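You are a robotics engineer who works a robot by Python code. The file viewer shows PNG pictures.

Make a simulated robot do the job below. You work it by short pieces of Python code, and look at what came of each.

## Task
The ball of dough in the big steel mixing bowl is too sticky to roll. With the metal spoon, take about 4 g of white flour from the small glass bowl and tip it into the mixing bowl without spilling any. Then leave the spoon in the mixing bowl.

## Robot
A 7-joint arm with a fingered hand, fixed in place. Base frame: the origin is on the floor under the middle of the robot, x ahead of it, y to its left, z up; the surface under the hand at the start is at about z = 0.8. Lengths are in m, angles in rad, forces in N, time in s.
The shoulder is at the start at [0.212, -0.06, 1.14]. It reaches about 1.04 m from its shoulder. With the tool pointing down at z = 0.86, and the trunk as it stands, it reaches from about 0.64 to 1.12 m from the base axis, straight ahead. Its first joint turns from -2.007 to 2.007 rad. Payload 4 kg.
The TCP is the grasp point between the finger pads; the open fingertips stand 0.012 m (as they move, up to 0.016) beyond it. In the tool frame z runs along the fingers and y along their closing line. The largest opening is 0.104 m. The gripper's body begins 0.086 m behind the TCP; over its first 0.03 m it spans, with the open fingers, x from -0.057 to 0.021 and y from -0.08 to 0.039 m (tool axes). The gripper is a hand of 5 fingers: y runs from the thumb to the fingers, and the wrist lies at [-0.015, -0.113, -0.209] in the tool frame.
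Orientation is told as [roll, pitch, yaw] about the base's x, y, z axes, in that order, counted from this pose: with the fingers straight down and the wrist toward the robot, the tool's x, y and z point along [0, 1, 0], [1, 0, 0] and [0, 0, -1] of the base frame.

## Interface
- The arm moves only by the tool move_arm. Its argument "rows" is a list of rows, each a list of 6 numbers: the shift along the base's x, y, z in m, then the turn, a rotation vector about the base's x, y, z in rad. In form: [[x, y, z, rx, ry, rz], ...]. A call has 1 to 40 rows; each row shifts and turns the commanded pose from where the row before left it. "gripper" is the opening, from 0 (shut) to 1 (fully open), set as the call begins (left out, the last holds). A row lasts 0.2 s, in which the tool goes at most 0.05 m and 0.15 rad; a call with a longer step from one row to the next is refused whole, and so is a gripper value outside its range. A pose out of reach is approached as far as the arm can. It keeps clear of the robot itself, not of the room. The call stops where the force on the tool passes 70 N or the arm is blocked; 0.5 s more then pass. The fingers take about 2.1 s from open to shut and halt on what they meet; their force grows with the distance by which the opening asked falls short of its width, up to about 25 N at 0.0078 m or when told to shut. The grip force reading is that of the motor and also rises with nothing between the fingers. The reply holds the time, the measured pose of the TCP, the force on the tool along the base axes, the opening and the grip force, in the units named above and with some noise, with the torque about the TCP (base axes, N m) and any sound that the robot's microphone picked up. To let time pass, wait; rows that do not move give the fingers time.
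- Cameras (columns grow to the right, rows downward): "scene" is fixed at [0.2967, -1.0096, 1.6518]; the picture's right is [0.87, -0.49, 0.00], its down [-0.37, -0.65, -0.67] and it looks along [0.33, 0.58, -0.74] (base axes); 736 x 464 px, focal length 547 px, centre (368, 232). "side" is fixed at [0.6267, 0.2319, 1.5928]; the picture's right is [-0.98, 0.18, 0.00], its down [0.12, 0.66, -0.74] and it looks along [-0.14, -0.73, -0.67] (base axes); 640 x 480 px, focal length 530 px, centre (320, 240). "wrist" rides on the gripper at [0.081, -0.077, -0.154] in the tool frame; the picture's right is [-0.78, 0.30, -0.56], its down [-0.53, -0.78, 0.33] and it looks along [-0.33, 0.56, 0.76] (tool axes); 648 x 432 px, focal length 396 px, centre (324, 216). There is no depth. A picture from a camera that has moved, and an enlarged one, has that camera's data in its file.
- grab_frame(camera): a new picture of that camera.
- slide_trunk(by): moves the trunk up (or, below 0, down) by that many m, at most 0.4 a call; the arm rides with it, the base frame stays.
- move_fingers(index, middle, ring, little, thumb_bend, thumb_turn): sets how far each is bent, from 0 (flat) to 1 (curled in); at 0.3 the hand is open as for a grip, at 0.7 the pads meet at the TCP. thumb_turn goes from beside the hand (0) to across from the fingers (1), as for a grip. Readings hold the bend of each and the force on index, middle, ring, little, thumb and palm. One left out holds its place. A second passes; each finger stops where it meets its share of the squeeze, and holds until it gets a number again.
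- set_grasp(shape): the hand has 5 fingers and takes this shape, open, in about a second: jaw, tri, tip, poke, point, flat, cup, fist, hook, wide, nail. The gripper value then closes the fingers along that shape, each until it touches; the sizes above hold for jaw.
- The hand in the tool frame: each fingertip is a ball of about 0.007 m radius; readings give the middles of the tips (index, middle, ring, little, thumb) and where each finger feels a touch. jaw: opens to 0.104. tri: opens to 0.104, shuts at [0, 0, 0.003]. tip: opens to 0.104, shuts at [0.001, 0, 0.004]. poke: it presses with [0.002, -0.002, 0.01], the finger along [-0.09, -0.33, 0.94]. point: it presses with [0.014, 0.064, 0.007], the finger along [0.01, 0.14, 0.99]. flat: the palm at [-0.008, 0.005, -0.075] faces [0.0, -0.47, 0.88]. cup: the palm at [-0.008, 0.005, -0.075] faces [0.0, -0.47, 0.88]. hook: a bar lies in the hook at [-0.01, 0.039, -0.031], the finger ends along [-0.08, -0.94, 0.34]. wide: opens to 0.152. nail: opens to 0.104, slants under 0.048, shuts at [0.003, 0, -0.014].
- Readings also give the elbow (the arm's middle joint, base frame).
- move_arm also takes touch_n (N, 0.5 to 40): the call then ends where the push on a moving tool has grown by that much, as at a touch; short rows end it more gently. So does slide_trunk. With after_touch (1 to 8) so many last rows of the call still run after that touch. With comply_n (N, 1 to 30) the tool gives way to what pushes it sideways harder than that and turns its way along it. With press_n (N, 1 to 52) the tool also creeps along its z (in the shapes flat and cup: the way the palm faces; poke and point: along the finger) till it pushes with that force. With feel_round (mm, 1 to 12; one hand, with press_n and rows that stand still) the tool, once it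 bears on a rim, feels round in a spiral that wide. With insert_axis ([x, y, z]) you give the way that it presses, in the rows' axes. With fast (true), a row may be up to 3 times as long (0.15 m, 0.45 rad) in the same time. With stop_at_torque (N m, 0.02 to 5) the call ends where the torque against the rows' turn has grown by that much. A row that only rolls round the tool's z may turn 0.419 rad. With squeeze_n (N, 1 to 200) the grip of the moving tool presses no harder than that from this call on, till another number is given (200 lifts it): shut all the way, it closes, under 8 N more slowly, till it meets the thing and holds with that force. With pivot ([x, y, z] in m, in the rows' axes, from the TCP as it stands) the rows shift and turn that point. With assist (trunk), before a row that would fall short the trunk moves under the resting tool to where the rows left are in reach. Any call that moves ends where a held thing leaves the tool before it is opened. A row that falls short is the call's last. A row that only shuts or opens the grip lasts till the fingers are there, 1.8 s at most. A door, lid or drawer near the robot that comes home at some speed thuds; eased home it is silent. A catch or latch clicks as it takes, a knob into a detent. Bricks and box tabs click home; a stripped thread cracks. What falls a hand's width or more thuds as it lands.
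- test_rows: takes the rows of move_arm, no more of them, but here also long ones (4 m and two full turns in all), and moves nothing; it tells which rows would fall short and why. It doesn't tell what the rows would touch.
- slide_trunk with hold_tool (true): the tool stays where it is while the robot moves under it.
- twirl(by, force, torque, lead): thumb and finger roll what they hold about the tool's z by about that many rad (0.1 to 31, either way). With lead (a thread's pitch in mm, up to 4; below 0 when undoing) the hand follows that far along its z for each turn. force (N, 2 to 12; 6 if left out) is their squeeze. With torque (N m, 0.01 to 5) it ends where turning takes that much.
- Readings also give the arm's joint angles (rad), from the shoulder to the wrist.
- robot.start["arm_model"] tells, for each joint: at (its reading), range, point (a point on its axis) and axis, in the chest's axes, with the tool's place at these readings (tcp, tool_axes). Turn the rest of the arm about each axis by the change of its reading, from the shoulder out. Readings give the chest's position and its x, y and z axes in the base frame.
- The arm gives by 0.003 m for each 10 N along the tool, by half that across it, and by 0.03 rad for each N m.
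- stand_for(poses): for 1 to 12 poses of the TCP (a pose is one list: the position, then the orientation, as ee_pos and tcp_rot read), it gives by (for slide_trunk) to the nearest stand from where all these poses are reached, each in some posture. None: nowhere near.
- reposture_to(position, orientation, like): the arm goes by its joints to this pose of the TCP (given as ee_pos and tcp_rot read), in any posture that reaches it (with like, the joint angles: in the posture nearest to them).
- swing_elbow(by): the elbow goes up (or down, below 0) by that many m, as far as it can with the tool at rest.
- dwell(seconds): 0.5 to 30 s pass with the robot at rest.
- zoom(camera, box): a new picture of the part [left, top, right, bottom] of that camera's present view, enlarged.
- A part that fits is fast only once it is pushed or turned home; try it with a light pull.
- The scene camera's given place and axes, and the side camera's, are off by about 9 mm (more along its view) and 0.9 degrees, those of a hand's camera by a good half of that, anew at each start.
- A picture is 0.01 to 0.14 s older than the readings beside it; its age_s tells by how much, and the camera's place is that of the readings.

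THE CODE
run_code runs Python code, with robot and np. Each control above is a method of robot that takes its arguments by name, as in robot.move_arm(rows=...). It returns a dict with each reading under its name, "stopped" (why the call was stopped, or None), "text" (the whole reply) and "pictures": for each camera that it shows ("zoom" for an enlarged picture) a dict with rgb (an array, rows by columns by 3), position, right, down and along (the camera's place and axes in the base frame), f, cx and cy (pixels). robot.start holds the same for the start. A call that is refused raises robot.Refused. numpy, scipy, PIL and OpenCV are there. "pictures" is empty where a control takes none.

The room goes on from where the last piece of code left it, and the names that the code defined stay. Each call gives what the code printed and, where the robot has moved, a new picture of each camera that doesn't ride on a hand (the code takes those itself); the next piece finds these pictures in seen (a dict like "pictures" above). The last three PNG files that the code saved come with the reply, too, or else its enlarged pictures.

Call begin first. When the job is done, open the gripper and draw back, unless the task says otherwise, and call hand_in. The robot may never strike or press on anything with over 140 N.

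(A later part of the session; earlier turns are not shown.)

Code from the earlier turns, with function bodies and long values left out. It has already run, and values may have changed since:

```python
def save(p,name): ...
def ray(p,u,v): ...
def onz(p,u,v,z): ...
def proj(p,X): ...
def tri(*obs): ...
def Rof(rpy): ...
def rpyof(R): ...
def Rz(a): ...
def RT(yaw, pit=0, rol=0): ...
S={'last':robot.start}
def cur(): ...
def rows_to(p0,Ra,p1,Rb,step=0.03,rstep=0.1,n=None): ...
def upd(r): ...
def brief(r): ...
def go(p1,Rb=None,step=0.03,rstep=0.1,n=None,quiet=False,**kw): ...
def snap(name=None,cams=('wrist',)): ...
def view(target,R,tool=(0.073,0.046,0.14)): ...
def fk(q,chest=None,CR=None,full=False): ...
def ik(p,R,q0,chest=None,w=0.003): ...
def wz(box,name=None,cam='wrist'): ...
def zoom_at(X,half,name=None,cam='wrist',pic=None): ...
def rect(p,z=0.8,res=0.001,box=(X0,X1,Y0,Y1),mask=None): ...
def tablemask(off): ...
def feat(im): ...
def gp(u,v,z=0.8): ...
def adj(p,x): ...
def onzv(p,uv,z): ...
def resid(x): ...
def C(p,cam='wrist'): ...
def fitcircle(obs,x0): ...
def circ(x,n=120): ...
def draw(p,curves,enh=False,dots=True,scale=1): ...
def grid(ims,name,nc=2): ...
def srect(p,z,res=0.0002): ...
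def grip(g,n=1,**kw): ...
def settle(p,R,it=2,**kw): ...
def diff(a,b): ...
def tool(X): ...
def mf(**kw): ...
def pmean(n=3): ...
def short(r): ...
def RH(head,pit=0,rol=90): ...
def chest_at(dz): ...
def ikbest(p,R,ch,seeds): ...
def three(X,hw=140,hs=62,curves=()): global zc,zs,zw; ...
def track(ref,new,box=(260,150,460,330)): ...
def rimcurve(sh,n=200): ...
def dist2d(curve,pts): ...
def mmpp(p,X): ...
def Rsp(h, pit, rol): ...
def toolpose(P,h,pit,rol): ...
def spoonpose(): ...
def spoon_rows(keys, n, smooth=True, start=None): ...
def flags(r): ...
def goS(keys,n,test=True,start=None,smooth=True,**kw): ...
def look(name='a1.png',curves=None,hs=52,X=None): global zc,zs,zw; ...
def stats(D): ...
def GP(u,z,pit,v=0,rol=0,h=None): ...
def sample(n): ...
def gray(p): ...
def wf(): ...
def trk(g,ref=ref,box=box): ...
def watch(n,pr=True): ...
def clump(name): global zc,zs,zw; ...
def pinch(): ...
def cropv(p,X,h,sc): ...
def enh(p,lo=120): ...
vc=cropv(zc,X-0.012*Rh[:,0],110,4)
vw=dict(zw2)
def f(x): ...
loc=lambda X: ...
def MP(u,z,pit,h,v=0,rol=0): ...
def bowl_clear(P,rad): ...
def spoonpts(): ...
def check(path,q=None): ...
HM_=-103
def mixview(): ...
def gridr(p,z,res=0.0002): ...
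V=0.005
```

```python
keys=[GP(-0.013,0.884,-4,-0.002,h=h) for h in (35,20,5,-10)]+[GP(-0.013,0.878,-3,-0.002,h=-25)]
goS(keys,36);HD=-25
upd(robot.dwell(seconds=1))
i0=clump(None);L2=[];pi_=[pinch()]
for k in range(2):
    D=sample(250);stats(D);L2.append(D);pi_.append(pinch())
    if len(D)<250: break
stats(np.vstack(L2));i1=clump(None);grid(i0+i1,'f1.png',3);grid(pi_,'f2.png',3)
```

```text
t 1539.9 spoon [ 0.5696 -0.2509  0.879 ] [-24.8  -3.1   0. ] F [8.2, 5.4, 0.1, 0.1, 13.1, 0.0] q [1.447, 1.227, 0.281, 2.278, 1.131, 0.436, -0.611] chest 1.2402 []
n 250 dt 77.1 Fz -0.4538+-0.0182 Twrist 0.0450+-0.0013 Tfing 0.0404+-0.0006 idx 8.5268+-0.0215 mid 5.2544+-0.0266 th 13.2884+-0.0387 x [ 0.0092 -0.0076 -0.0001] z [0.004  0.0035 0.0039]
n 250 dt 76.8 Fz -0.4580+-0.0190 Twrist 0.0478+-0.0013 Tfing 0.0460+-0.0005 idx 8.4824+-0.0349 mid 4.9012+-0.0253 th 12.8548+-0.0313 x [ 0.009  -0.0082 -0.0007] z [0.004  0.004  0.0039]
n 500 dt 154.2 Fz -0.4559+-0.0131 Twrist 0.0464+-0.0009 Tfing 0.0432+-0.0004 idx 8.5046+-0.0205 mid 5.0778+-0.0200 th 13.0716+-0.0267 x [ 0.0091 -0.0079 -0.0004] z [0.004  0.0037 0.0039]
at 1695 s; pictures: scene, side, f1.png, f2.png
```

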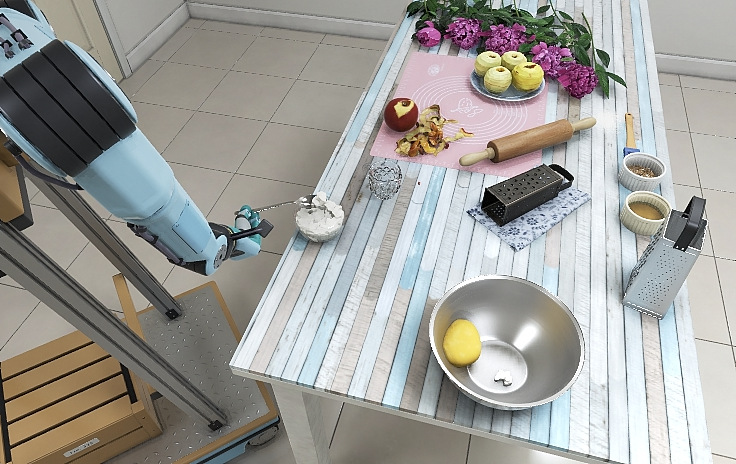

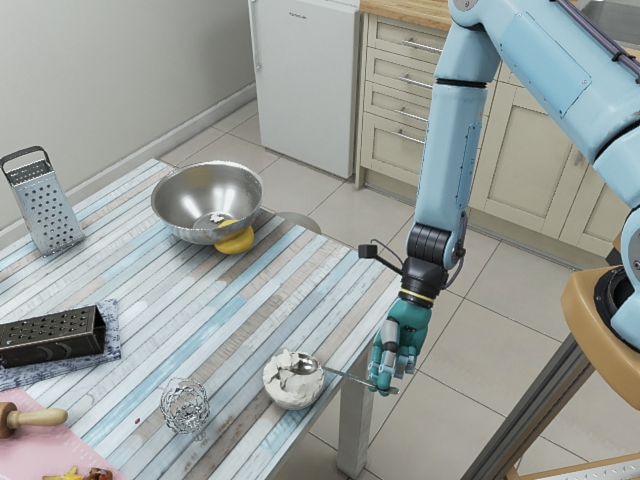

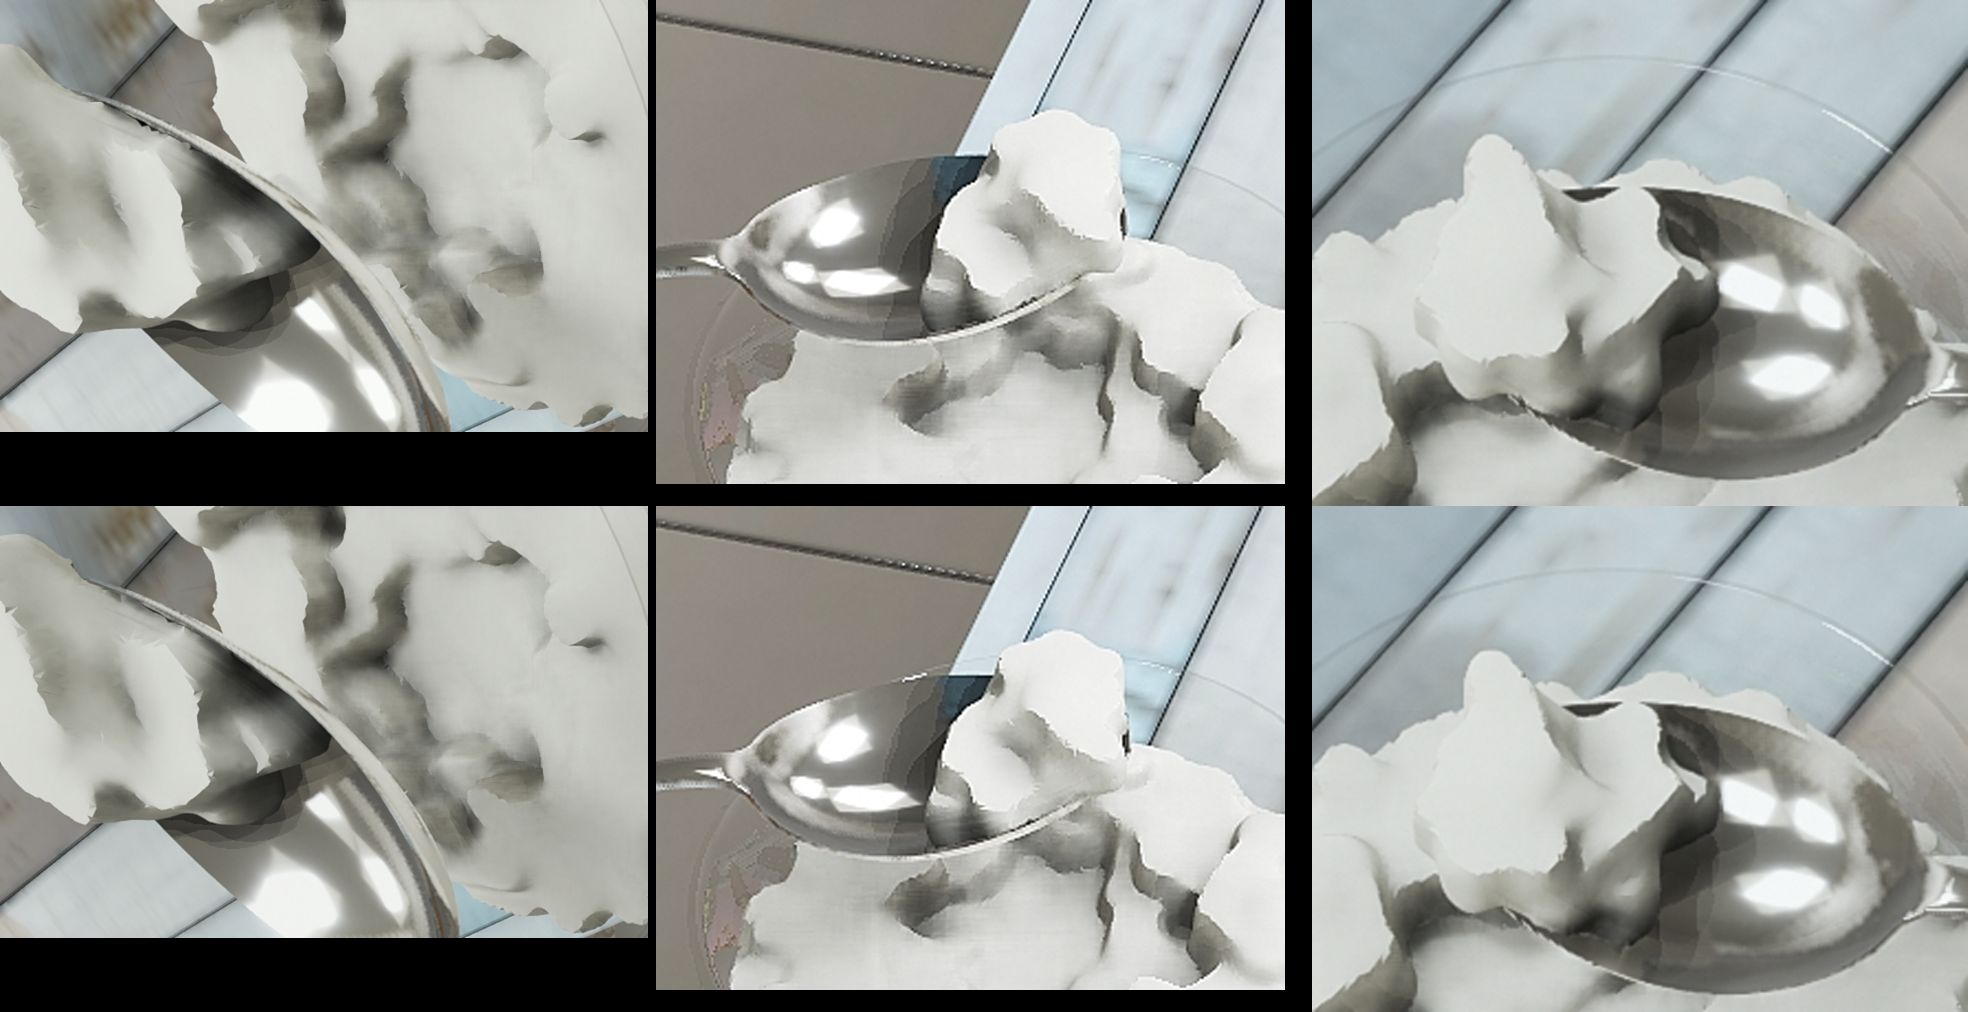

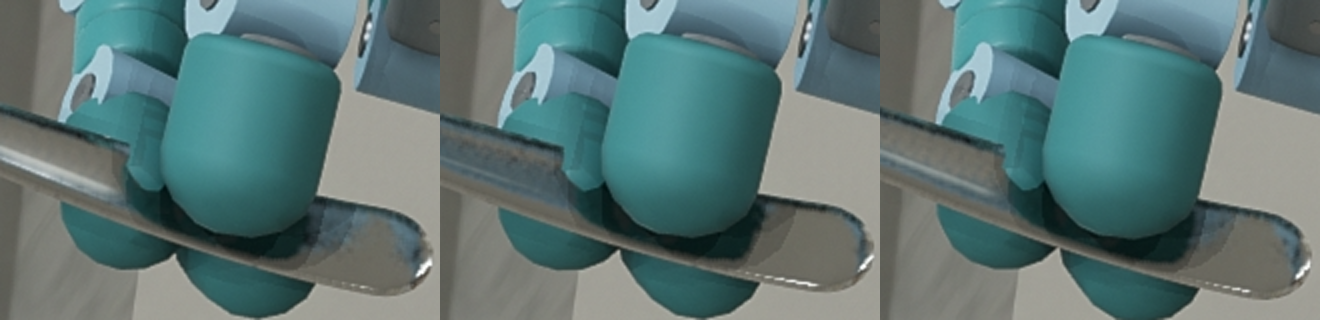

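```python
BEF=np.asarray(wz([0,0,270,180])['rgb'])
goS([GP(-0.013,0.905,-6)],12)
goS([[0.60,-0.36,0.937,-35,-6,0],[0.652,-0.53,0.964,-50,-6,0],MP(-0.025,0.968,-6,-65,v=-0.005)],40)
upd(robot.dwell(seconds=0.5))
AFT=wz([0,0,270,180]);P,e=spoonpose()
zc=zoom_at(P,70,cam='scene');zs=zoom_at(P,70,cam='side')
grid([BEF,np.asarray(AFT['rgb']),np.asarray(zc['rgb']),np.asarray(zs['rgb'])],'g1.png')
tipA=[MP(-0.026,0.947,7,-85,v=-0.012),MP(-0.03,0.922,18,HM_,v=-0.017),MP(-0.031,0.897,31,HM_,v=-0.017)];tipB=[MP(-0.03,0.88,48,HM_,v=-0.017),MP(-0.028,0.875,64,HM_,v=-0.017)]
check(tipA+tipB)
```

```text
t 1698.0 spoon [ 0.5731 -0.2503  0.9035] [-24.8  -5.7   0.2] F [8.6, 4.5, 0.0, 0.0, 12.4, 0.0] q [1.491, 1.199, 0.318, 2.314, 1.148, 0.426, -0.661] chest 1.2402 []
t 1706.6 spoon [ 0.6854 -0.6731  0.9701] [-65.2  -6.2   0.1] F [7.2, 5.5, 0.0, 0.0, 12.0, 0.0] q [1.346, 1.11, 0.264, 1.646, 1.255, 0.649, 0.176] chest 1.2402 []
[  0.686  -0.669   0.947 -85.      7.      0.   ] q [1.08 1.02 0.06 1.76 1.7  0.66 0.36] err 0.0 hand-bowl 0.038 5 hand z 0.921 spoon-bowl 0.056
[   0.69    -0.661    0.922 -103.      18.       0.   ] q [0.93 1.02 0.01 1.78 2.   0.62 0.57] err 0.0 hand-bowl 0.039 5 hand z 0.922 spoon-bowl 0.049
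[   0.691   -0.66     0.897 -103.      31.       0.   ] q [1.   1.05 0.03 1.68 1.69 0.73 0.97] err 0.0 hand-bowl 0.036 5 hand z 0.923 spoon-bowl 0.043
[   0.69    -0.661    0.88  -103.      48.       0.   ] q [ 1.05  1.11 -0.    1.52  1.45  0.97  1.39] err 0.0 hand-bowl 0.041 5 hand z 0.935 spoon-bowl 0.053
[   0.69    -0.663    0.875 -103.      64.       0.   ] q [1.14 1.19 0.05 1.32 1.31 1.18 1.73] err 0.0 hand-bowl 0.054 7 hand z 0.952 spoon-bowl 0.048
at 1707 s; pictures: scene, side, g1.png
```

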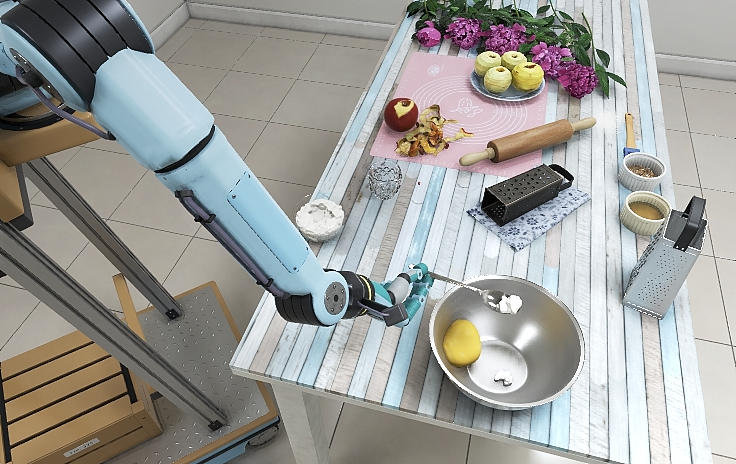

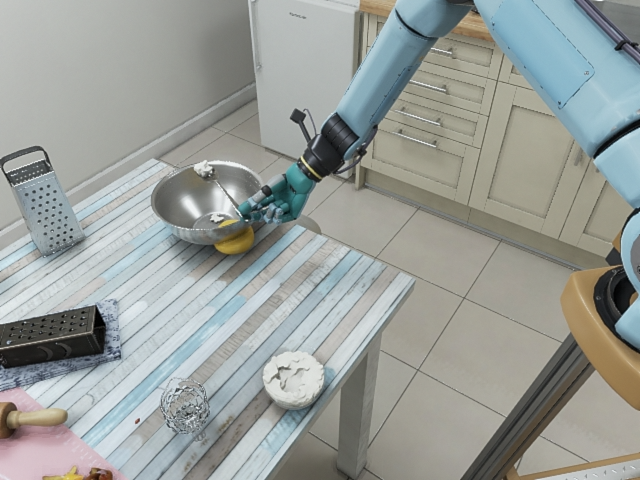

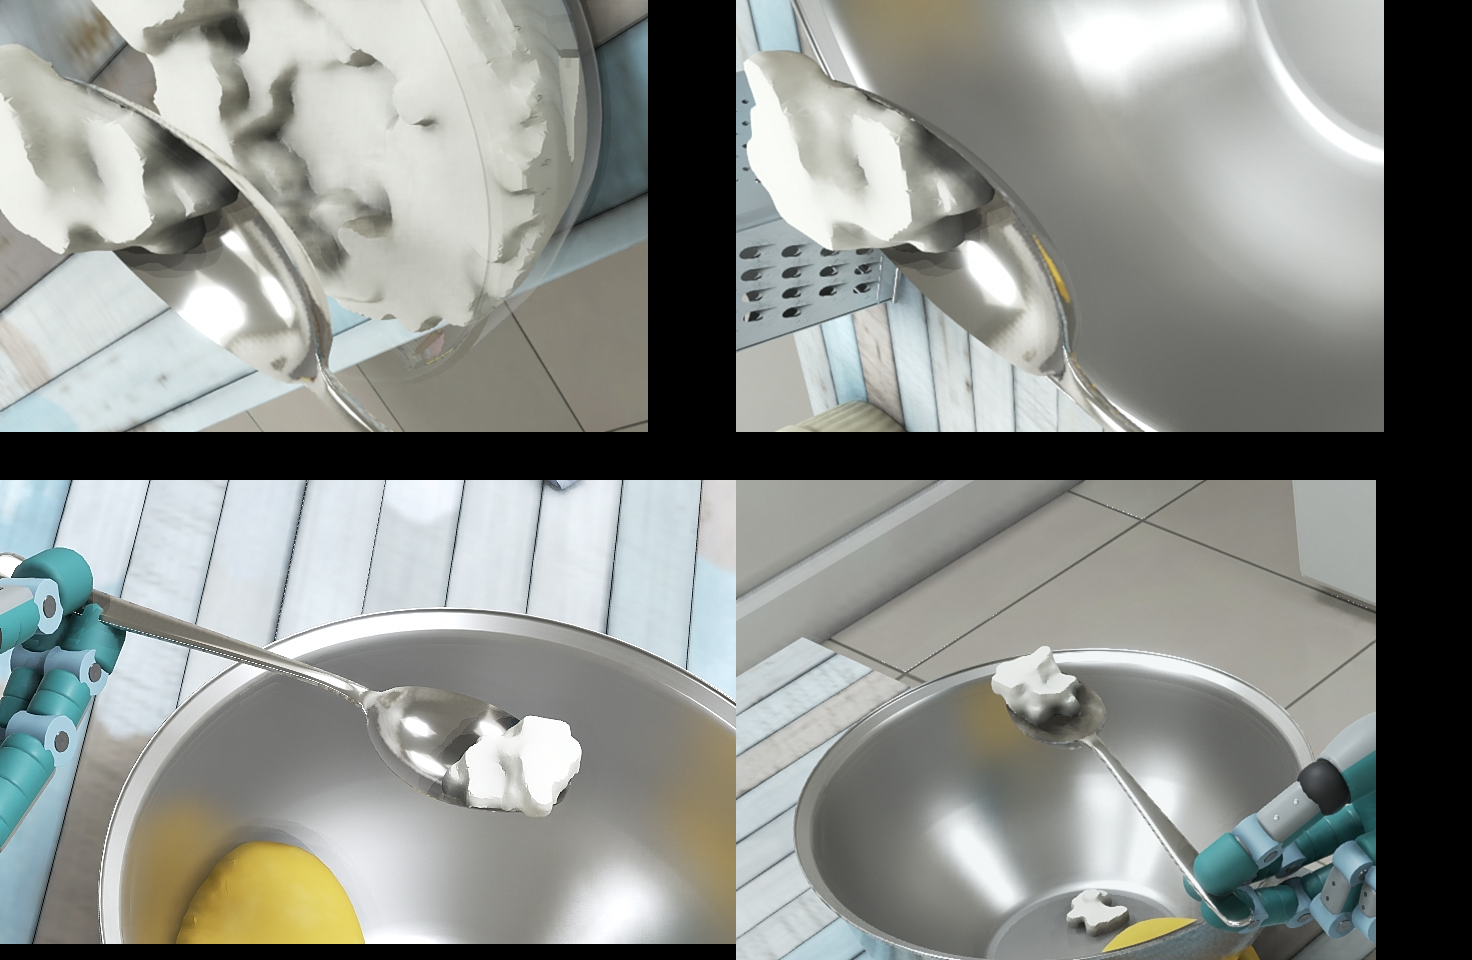

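```python
print(tipA); print(tipB)
print(spoonpose())
r=goS(tipA,34)
print(spoonpose())
r=goS(tipB,24)
robot.dwell(seconds=1.0)
print(spoonpose())
mixview()
```

```text
[[np.float64(0.6860796143114599), np.float64(-0.6694448067625866), 0.947, -85, 7, 0], [np.float64(0.690484240528967), np.float64(-0.6612447301325973), 0.922, -103, 18, 0], [np.float64(0.6907091915833108), np.float64(-0.660270360067812), 0.897, -103, 31, 0]]
[[np.float64(0.690484240528967), np.float64(-0.6612447301325973), 0.88, -103, 48, 0], [np.float64(0.6900343384202792), np.float64(-0.6631934702621678), 0.875, -103, 64, 0]]
(array([ 0.6857, -0.6728,  0.9699]), array([-65.1599,  -6.1753,   0.0232]))
t 1714.6 spoon [ 0.69   -0.6609  0.8953] [-103.1   30.7   -0. ] F [8.1, 5.6, 0.0, 0.0, 13.3, 0.1] q [1.318, 1.121, 0.473, 1.688, 1.435, 0.398, 0.969] chest 1.2401 []
(array([ 0.69  , -0.6609,  0.8953]), array([-103.1101,   30.7014,   -0.0312]))
t 1719.5 spoon [ 0.6903 -0.6629  0.8752] [-103.3   64.1   -0.4] F [6.8, 5.5, 0.1, 0.0, 12.1, 0.0] q [1.285, 1.208, 0.293, 1.332, 1.101, 1.037, 1.792] chest 1.2401 []
(array([ 0.6903, -0.6629,  0.8752]), array([-103.2859,   64.1246,   -0.3641]))
at 1721 s; pictures: scene, side, 4414_zoom.png, 4415_zoom.png, 4416_zoom.png
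```

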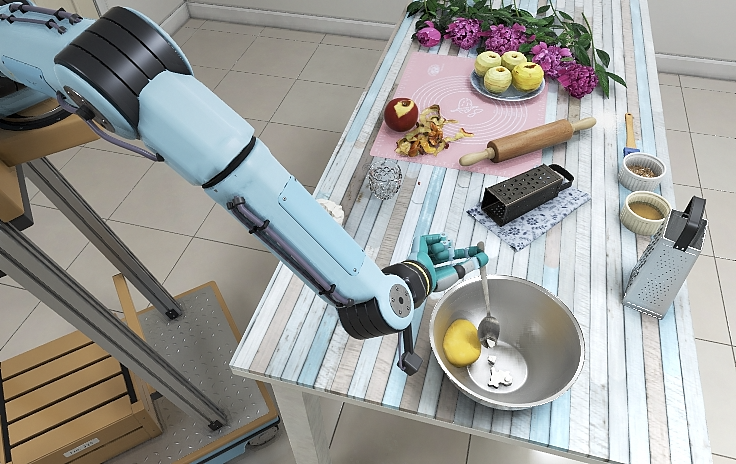

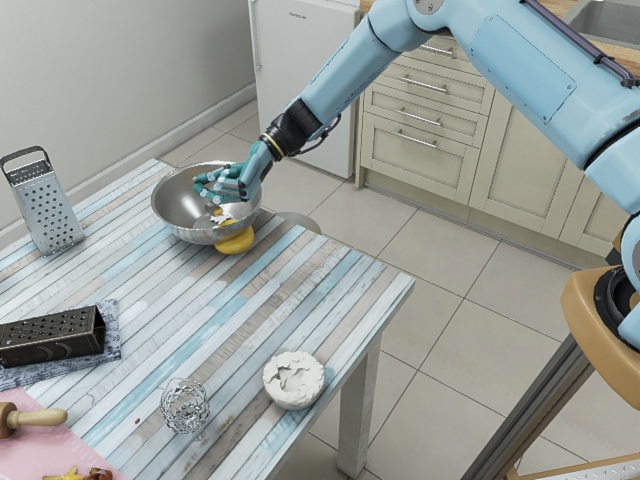

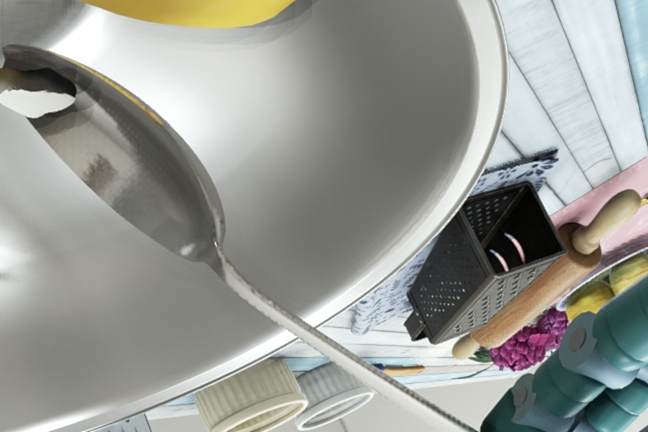

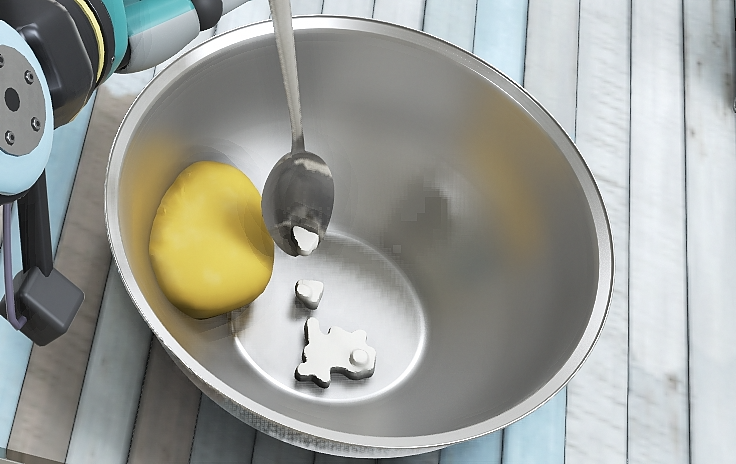

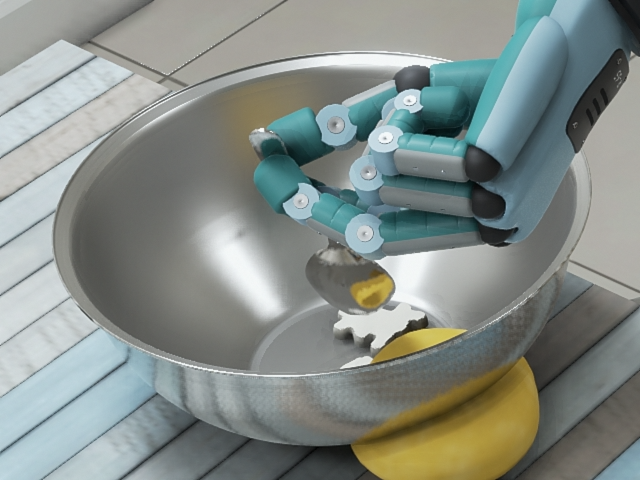

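```python
import inspect
z=robot.zoom(camera='scene',box=[455,325,555,400])
im=z['pictures']['zoom']['rgb']
from PIL import Image
Image.fromarray(im).resize((im.shape[1]*2,im.shape[0]*2),Image.BICUBIC).save('bottom_b1.png')
print(im.shape)
```

```text
(464, 736, 3)
at 1721 s; pictures: bottom_b1.png
```

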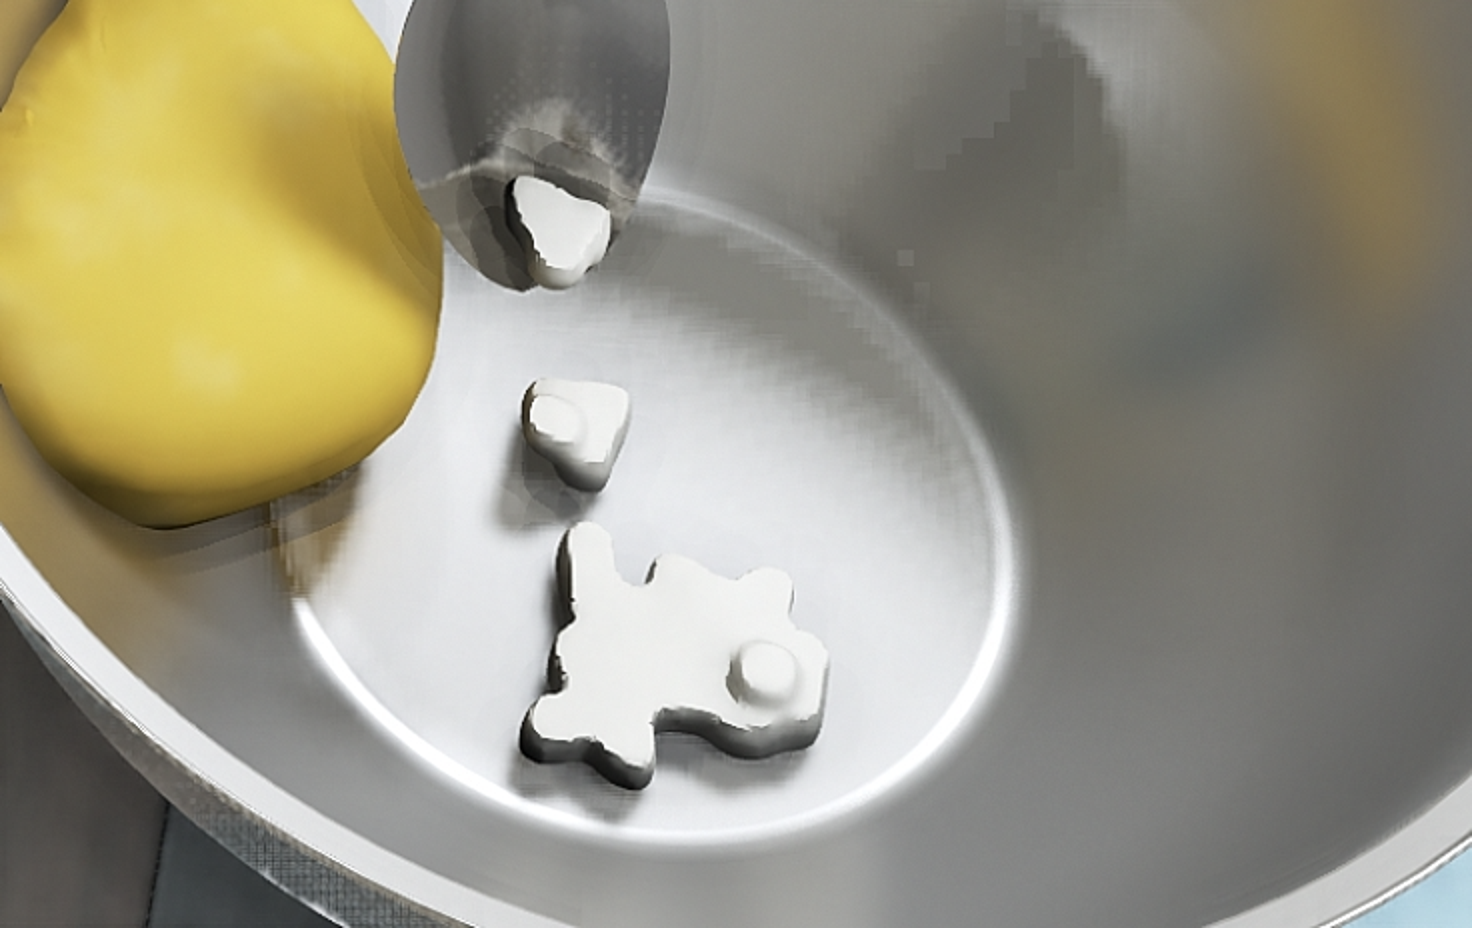

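```python
import glob,os
fs=sorted(glob.glob('*.png'),key=os.path.getmtime)[-25:]
print(fs)
tipC=[MP(-0.032,0.868,74,HM_),MP(-0.032,0.862,84,HM_)]
check(tipC)
rows,end=spoon_rows(tipC,12,True,None)
print(robot.test_rows(rows=rows)['text'])
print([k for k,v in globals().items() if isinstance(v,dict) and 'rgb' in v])
print(robot.start['arm_model'])
```

```text
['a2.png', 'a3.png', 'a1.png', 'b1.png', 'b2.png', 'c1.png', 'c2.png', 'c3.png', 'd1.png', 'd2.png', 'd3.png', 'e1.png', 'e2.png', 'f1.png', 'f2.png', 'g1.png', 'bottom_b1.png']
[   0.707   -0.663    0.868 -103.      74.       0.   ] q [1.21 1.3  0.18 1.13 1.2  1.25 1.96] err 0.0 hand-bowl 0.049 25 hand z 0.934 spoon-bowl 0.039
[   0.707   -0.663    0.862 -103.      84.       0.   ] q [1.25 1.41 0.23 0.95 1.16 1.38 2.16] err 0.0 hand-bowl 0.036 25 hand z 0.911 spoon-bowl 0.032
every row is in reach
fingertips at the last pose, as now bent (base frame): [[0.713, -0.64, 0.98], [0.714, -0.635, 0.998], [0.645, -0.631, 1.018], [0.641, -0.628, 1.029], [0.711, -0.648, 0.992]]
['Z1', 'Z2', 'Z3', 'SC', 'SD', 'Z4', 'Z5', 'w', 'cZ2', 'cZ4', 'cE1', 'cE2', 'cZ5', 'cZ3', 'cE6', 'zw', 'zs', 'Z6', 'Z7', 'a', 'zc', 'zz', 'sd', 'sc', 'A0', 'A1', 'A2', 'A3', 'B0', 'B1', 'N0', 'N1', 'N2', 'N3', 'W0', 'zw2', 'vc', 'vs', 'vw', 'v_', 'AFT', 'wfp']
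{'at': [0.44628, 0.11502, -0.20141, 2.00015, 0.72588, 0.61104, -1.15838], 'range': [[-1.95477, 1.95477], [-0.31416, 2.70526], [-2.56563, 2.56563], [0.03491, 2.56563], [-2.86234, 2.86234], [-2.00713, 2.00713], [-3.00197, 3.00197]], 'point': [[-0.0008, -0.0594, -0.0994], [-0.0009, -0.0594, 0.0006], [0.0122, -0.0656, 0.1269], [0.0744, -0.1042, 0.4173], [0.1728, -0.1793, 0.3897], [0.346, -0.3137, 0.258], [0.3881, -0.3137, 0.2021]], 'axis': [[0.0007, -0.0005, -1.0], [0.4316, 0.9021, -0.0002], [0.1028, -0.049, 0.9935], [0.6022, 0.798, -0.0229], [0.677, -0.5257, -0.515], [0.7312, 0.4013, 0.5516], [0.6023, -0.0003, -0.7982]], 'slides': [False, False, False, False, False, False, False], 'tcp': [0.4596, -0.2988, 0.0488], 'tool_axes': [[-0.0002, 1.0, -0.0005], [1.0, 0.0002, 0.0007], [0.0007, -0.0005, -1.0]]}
at 1721 s; pictures: scene, side
```

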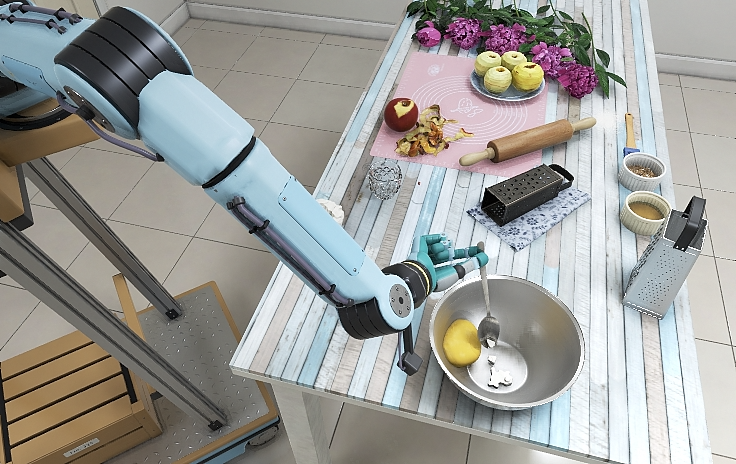

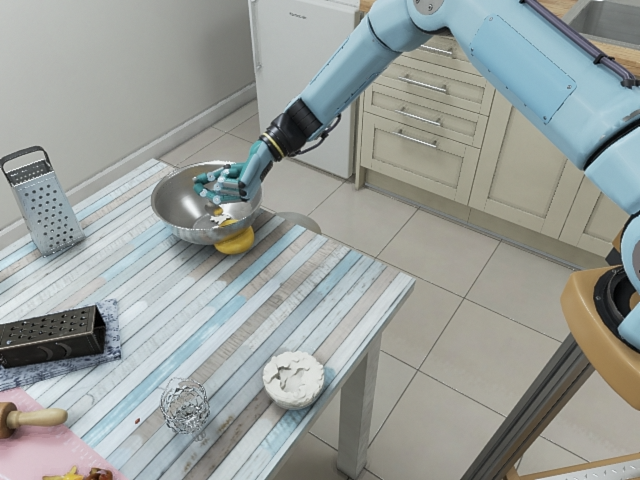

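```python
for k in tipC:
    p,R=toolpose(k[:3],*k[3:]); print('cam',(p+R@np.array([0.081,-0.077,-0.154])).round(3),'wrist',(p+R@np.array([-0.015,-0.113,-0.209])).round(3))
r=goS(tipC,14)
robot.dwell(seconds=1.5)
z=robot.zoom(camera='scene',box=[455,315,565,400])
im=z['pictures']['zoom']['rgb']
Image.fromarray(im).resize((im.shape[1]*2,im.shape[0]*2),Image.BICUBIC).save('bottom_b2.png')
```

```text
cam [ 0.547 -0.706  0.959] wrist [ 0.498 -0.687  1.063]
cam [ 0.544 -0.721  0.938] wrist [ 0.49  -0.719  1.042]
t 1724.0 spoon [ 0.7084 -0.6634  0.8631] [-101.    84.     2.3] F [7.0, 5.8, 0.1, 0.0, 12.9, 0.0] q [1.286, 1.407, 0.307, 0.963, 1.096, 1.34, 2.166] chest 1.2401 []
at 1726 s; pictures: scene, side, bottom_b2.png
```

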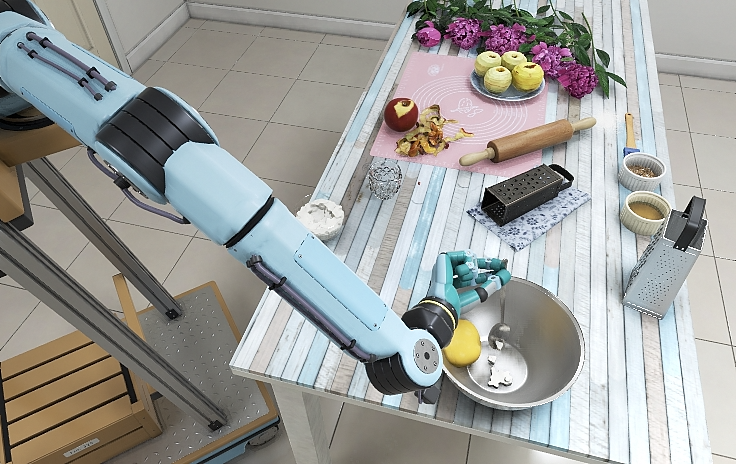

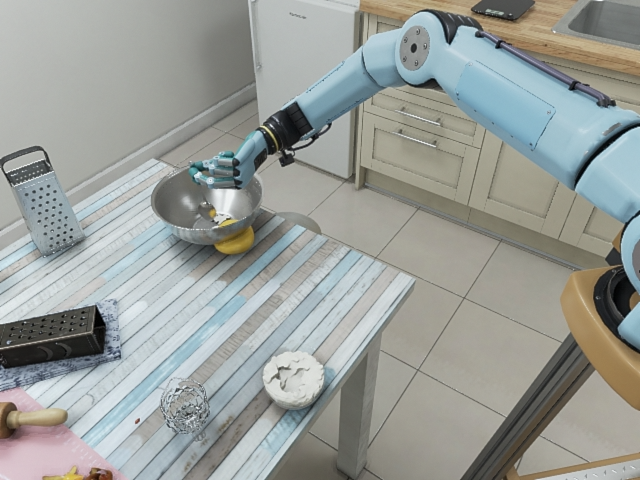

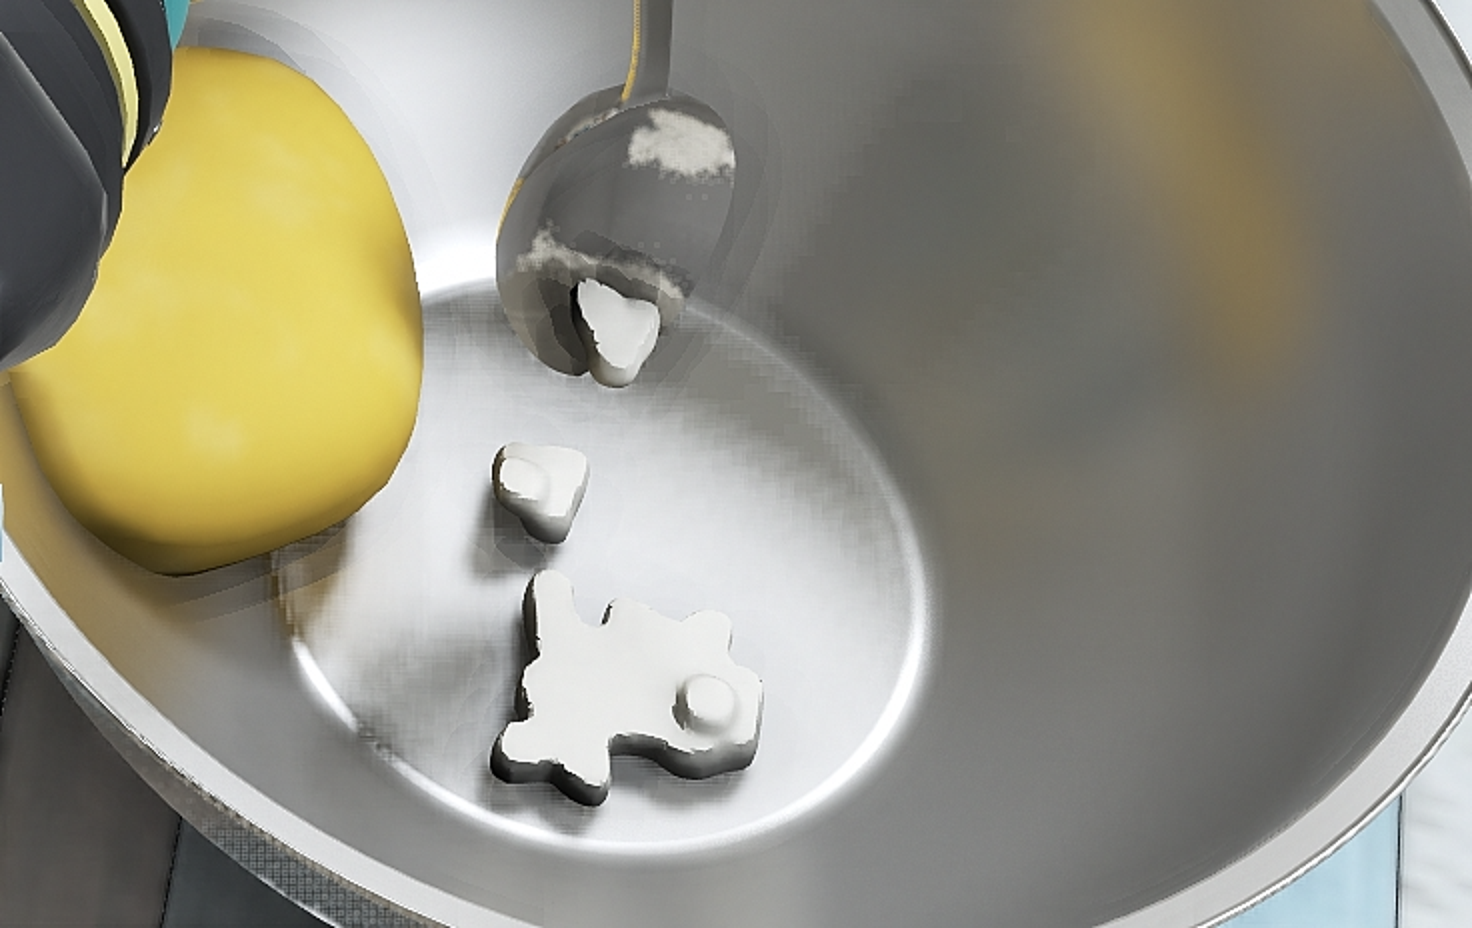

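```python
bx=(0.64,0.76,-0.76,-0.64)
zc2=C(z['pictures']['zoom'],'scene')
ims=[]
for p in [vc,vw,zc2]:
    try:
        a_,m_=rect(p,0.808,0.0002,bx); ims.append(a_.astype(np.uint8))
    except Exception as e: print(e)
grid(ims,'cmp_piles1.png',3)
tipD=[MP(-0.028,0.868,95,HM_),MP(-0.024,0.874,106,HM_)]
check(tipD)
for k in tipD:
    p,R=toolpose(k[:3],*k[3:]); print('cam',(p+R@np.array([0.081,-0.077,-0.154])).round(3),'wrist',(p+R@np.array([-0.015,-0.113,-0.209])).round(3))
```

```text
[   0.707   -0.667    0.868 -103.      95.       0.   ] q [1.29 1.55 0.36 0.68 1.08 1.51 2.43] err 0.0 hand-bowl 0.035 25 hand z 0.896 spoon-bowl 0.037
[   0.706   -0.671    0.874 -103.     106.       0.   ] q [1.24 1.78 0.35 0.2  1.22 1.69 2.79] err 0.021 hand-bowl 0.037 25 hand z 0.879 spoon-bowl 0.044
cam [ 0.54  -0.737  0.925] wrist [ 0.482 -0.754  1.025]
cam [ 0.537 -0.75   0.91 ] wrist [ 0.475 -0.785  1.002]
at 1726 s; pictures: cmp_piles1.png
```

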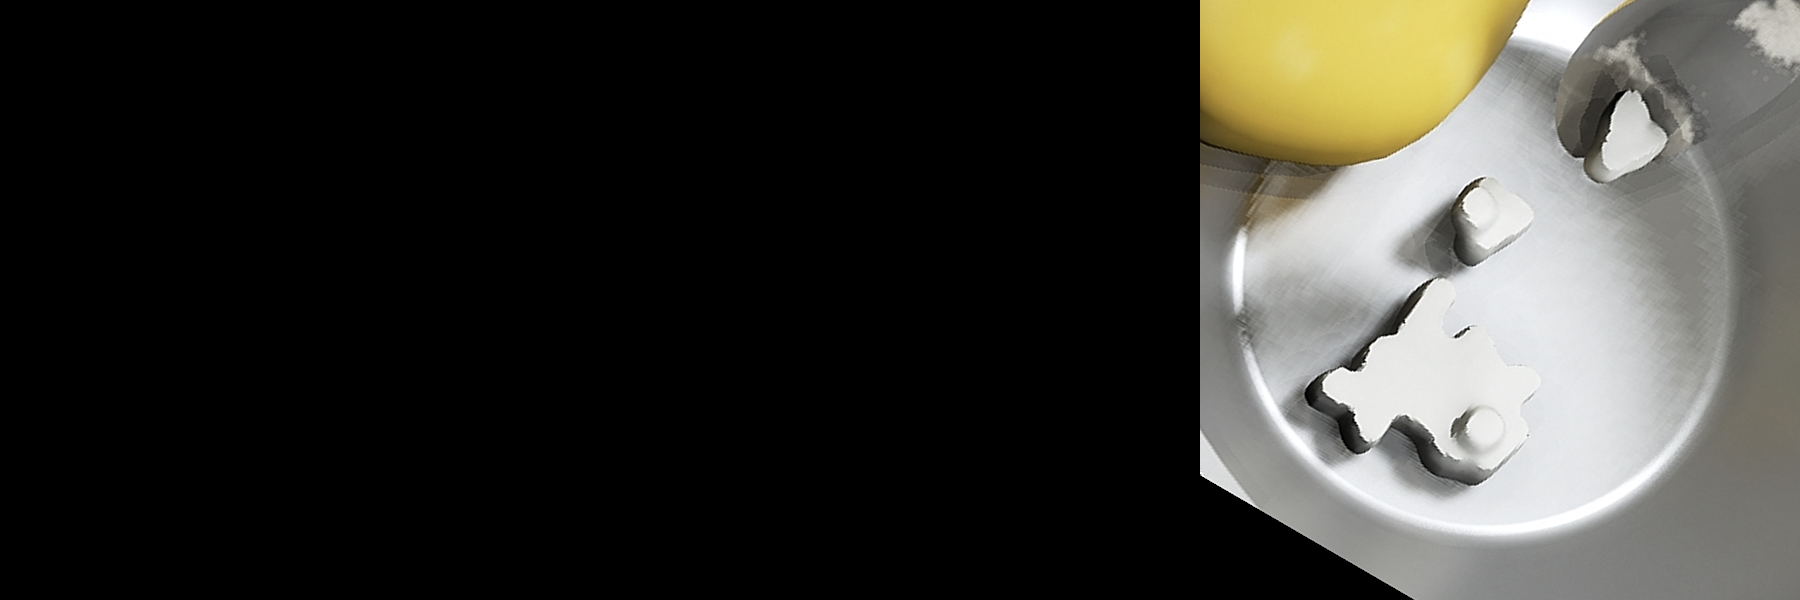

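```python
fs=sorted(glob.glob('*.png'),key=os.path.getmtime)
ims=[]
for f in fs[:16]:
    i=Image.open(f).convert('RGB'); print(f,i.size); i.thumbnail((450,330)); ims.append(np.asarray(i))
grid(ims,'thumbs1.png',4)
for k in ['A0','A1','A2','A3','B0','B1','N0','N1','N2','N3','W0','zw2','v_','AFT','wfp','zc','zz','sd','sc','a']:
    v=globals()[k]; print(k,np.round(v['position'],2),round(v['f']),np.asarray(v['rgb']).shape,np.round(proj(v,np.array([0.692,-0.72,0.808]))))
```

```text
a2.png (1232, 880)
a3.png (1288, 920)
a1.png (2208, 960)
b1.png (2208, 960)
b2.png (1472, 928)
c1.png (648, 432)
c2.png (2200, 320)
c3.png (1472, 960)
d1.png (2200, 320)
d2.png (2208, 480)
d3.png (1803, 600)
e1.png (1472, 960)
e2.png (1472, 960)
f1.png (1968, 1012)
f2.png (1320, 320)
g1.png (1472, 960)
A0 [ 0.34 -0.42  0.91] 570 (432, 648, 3) [-2194. -1419.]
A1 [ 0.34 -0.42  0.92] 570 (432, 648, 3) [-2011. -1339.]
A2 [ 0.34 -0.42  0.92] 570 (432, 648, 3) [-2010. -1338.]
A3 [ 0.61 -0.44  0.98] 712 (432, 648, 3) [-555. -348.]
B0 [ 0.56 -0.39  0.97] 1069 (432, 648, 3) [114186.  40848.]
B1 [ 0.56 -0.39  0.97] 1069 (432, 648, 3) [114186.  40852.]
N0 [ 0.43 -0.54  0.96] 2138 (432, 648, 3) [-3172. -5792.]
N1 [ 0.43 -0.54  0.96] 2138 (432, 648, 3) [-3176. -5795.]
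N2 [ 0.43 -0.54  0.96] 2138 (432, 648, 3) [-3179. -5802.]
N3 [ 0.43 -0.54  0.96] 2138 (432, 648, 3) [-3180. -5799.]
W0 [ 0.46 -0.36  0.98] 658 (432, 648, 3) [ 843. 2998.]
zw2 [ 0.45 -0.35  0.97] 950 (432, 648, 3) [1204. 4400.]
v_ [0.63 0.23 1.59] 12712 (920, 1288, 3) [-1330. -2968.]
AFT [ 0.52 -0.66  1.06] 950 (432, 648, 3) [ 621. -128.]
wfp [ 0.6  -0.38  1.09] 396 (432, 648, 3) [ 1054. -1266.]
zc [ 0.3  -1.01  1.65] 2853 (464, 736, 3) [400. 622.]
zz [ 0.62 -0.49  0.96] 1819 (432, 648, 3) [-4823. -2966.]
sd [0.63 0.23 1.59] 530 (480, 640, 3) [218. 217.]
sc [ 0.3  -1.    1.65] 547 (464, 736, 3) [503. 378.]
a [0.63 0.23 1.59] 2493 (480, 640, 3) [-242. -535.]
at 1726 s; pictures: thumbs1.png
```

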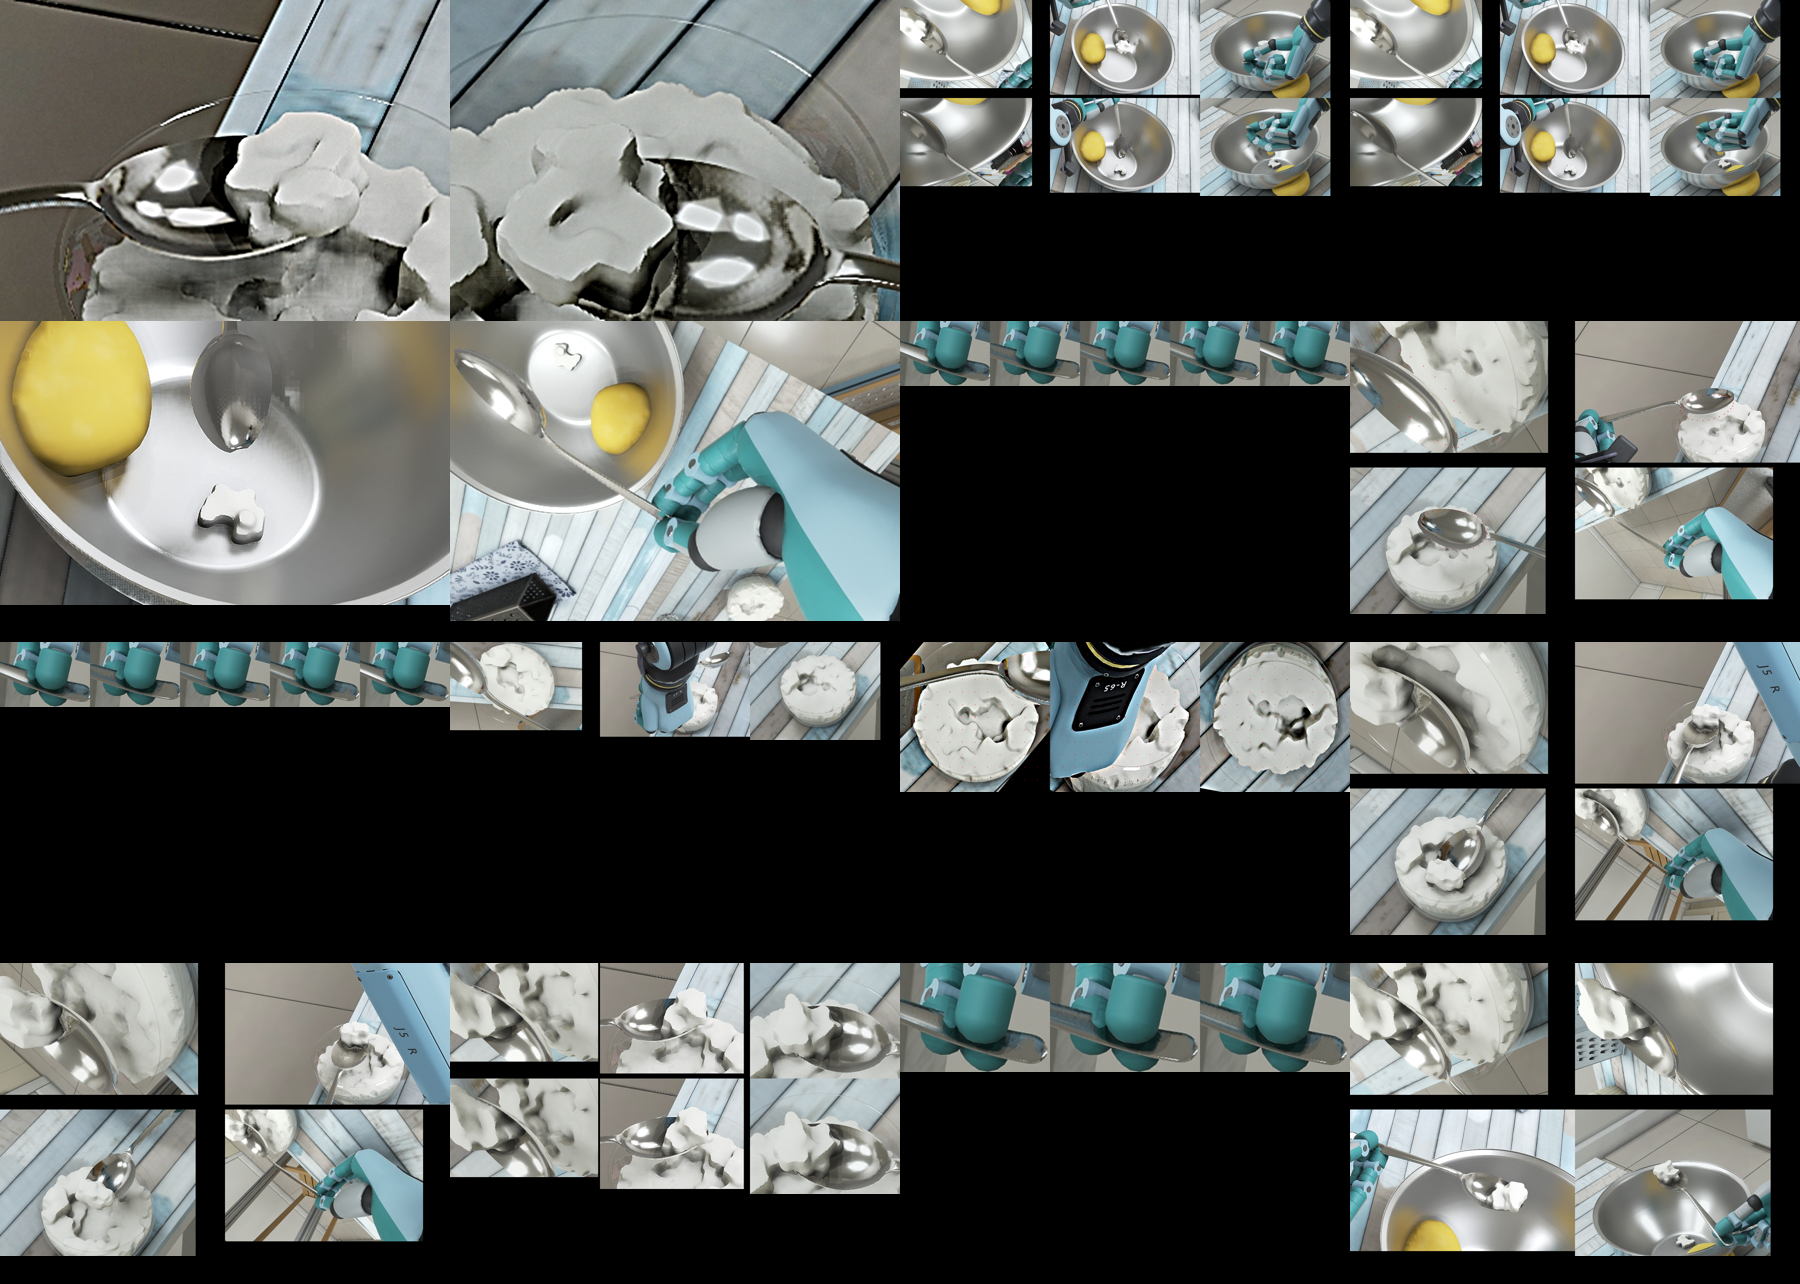

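View b2.png

```text
The path b2.png is not an absolute path, it should start with `/`. Maybe you meant /b2.png?
```

```python
i1=Image.open('b2.png').convert('RGB'); i2=Image.open('bottom_b2.png').convert('RGB')
a1=np.asarray(i1.crop((500,420,1000,860)).resize((1000,880),Image.BICUBIC))
a2=np.asarray(i2.crop((400,400,900,840)).resize((1000,880),Image.BICUBIC))
grid([a1,a2],'cmp_piles2.png',2)
```

```text
at 1726 s; pictures: cmp_piles2.png
```

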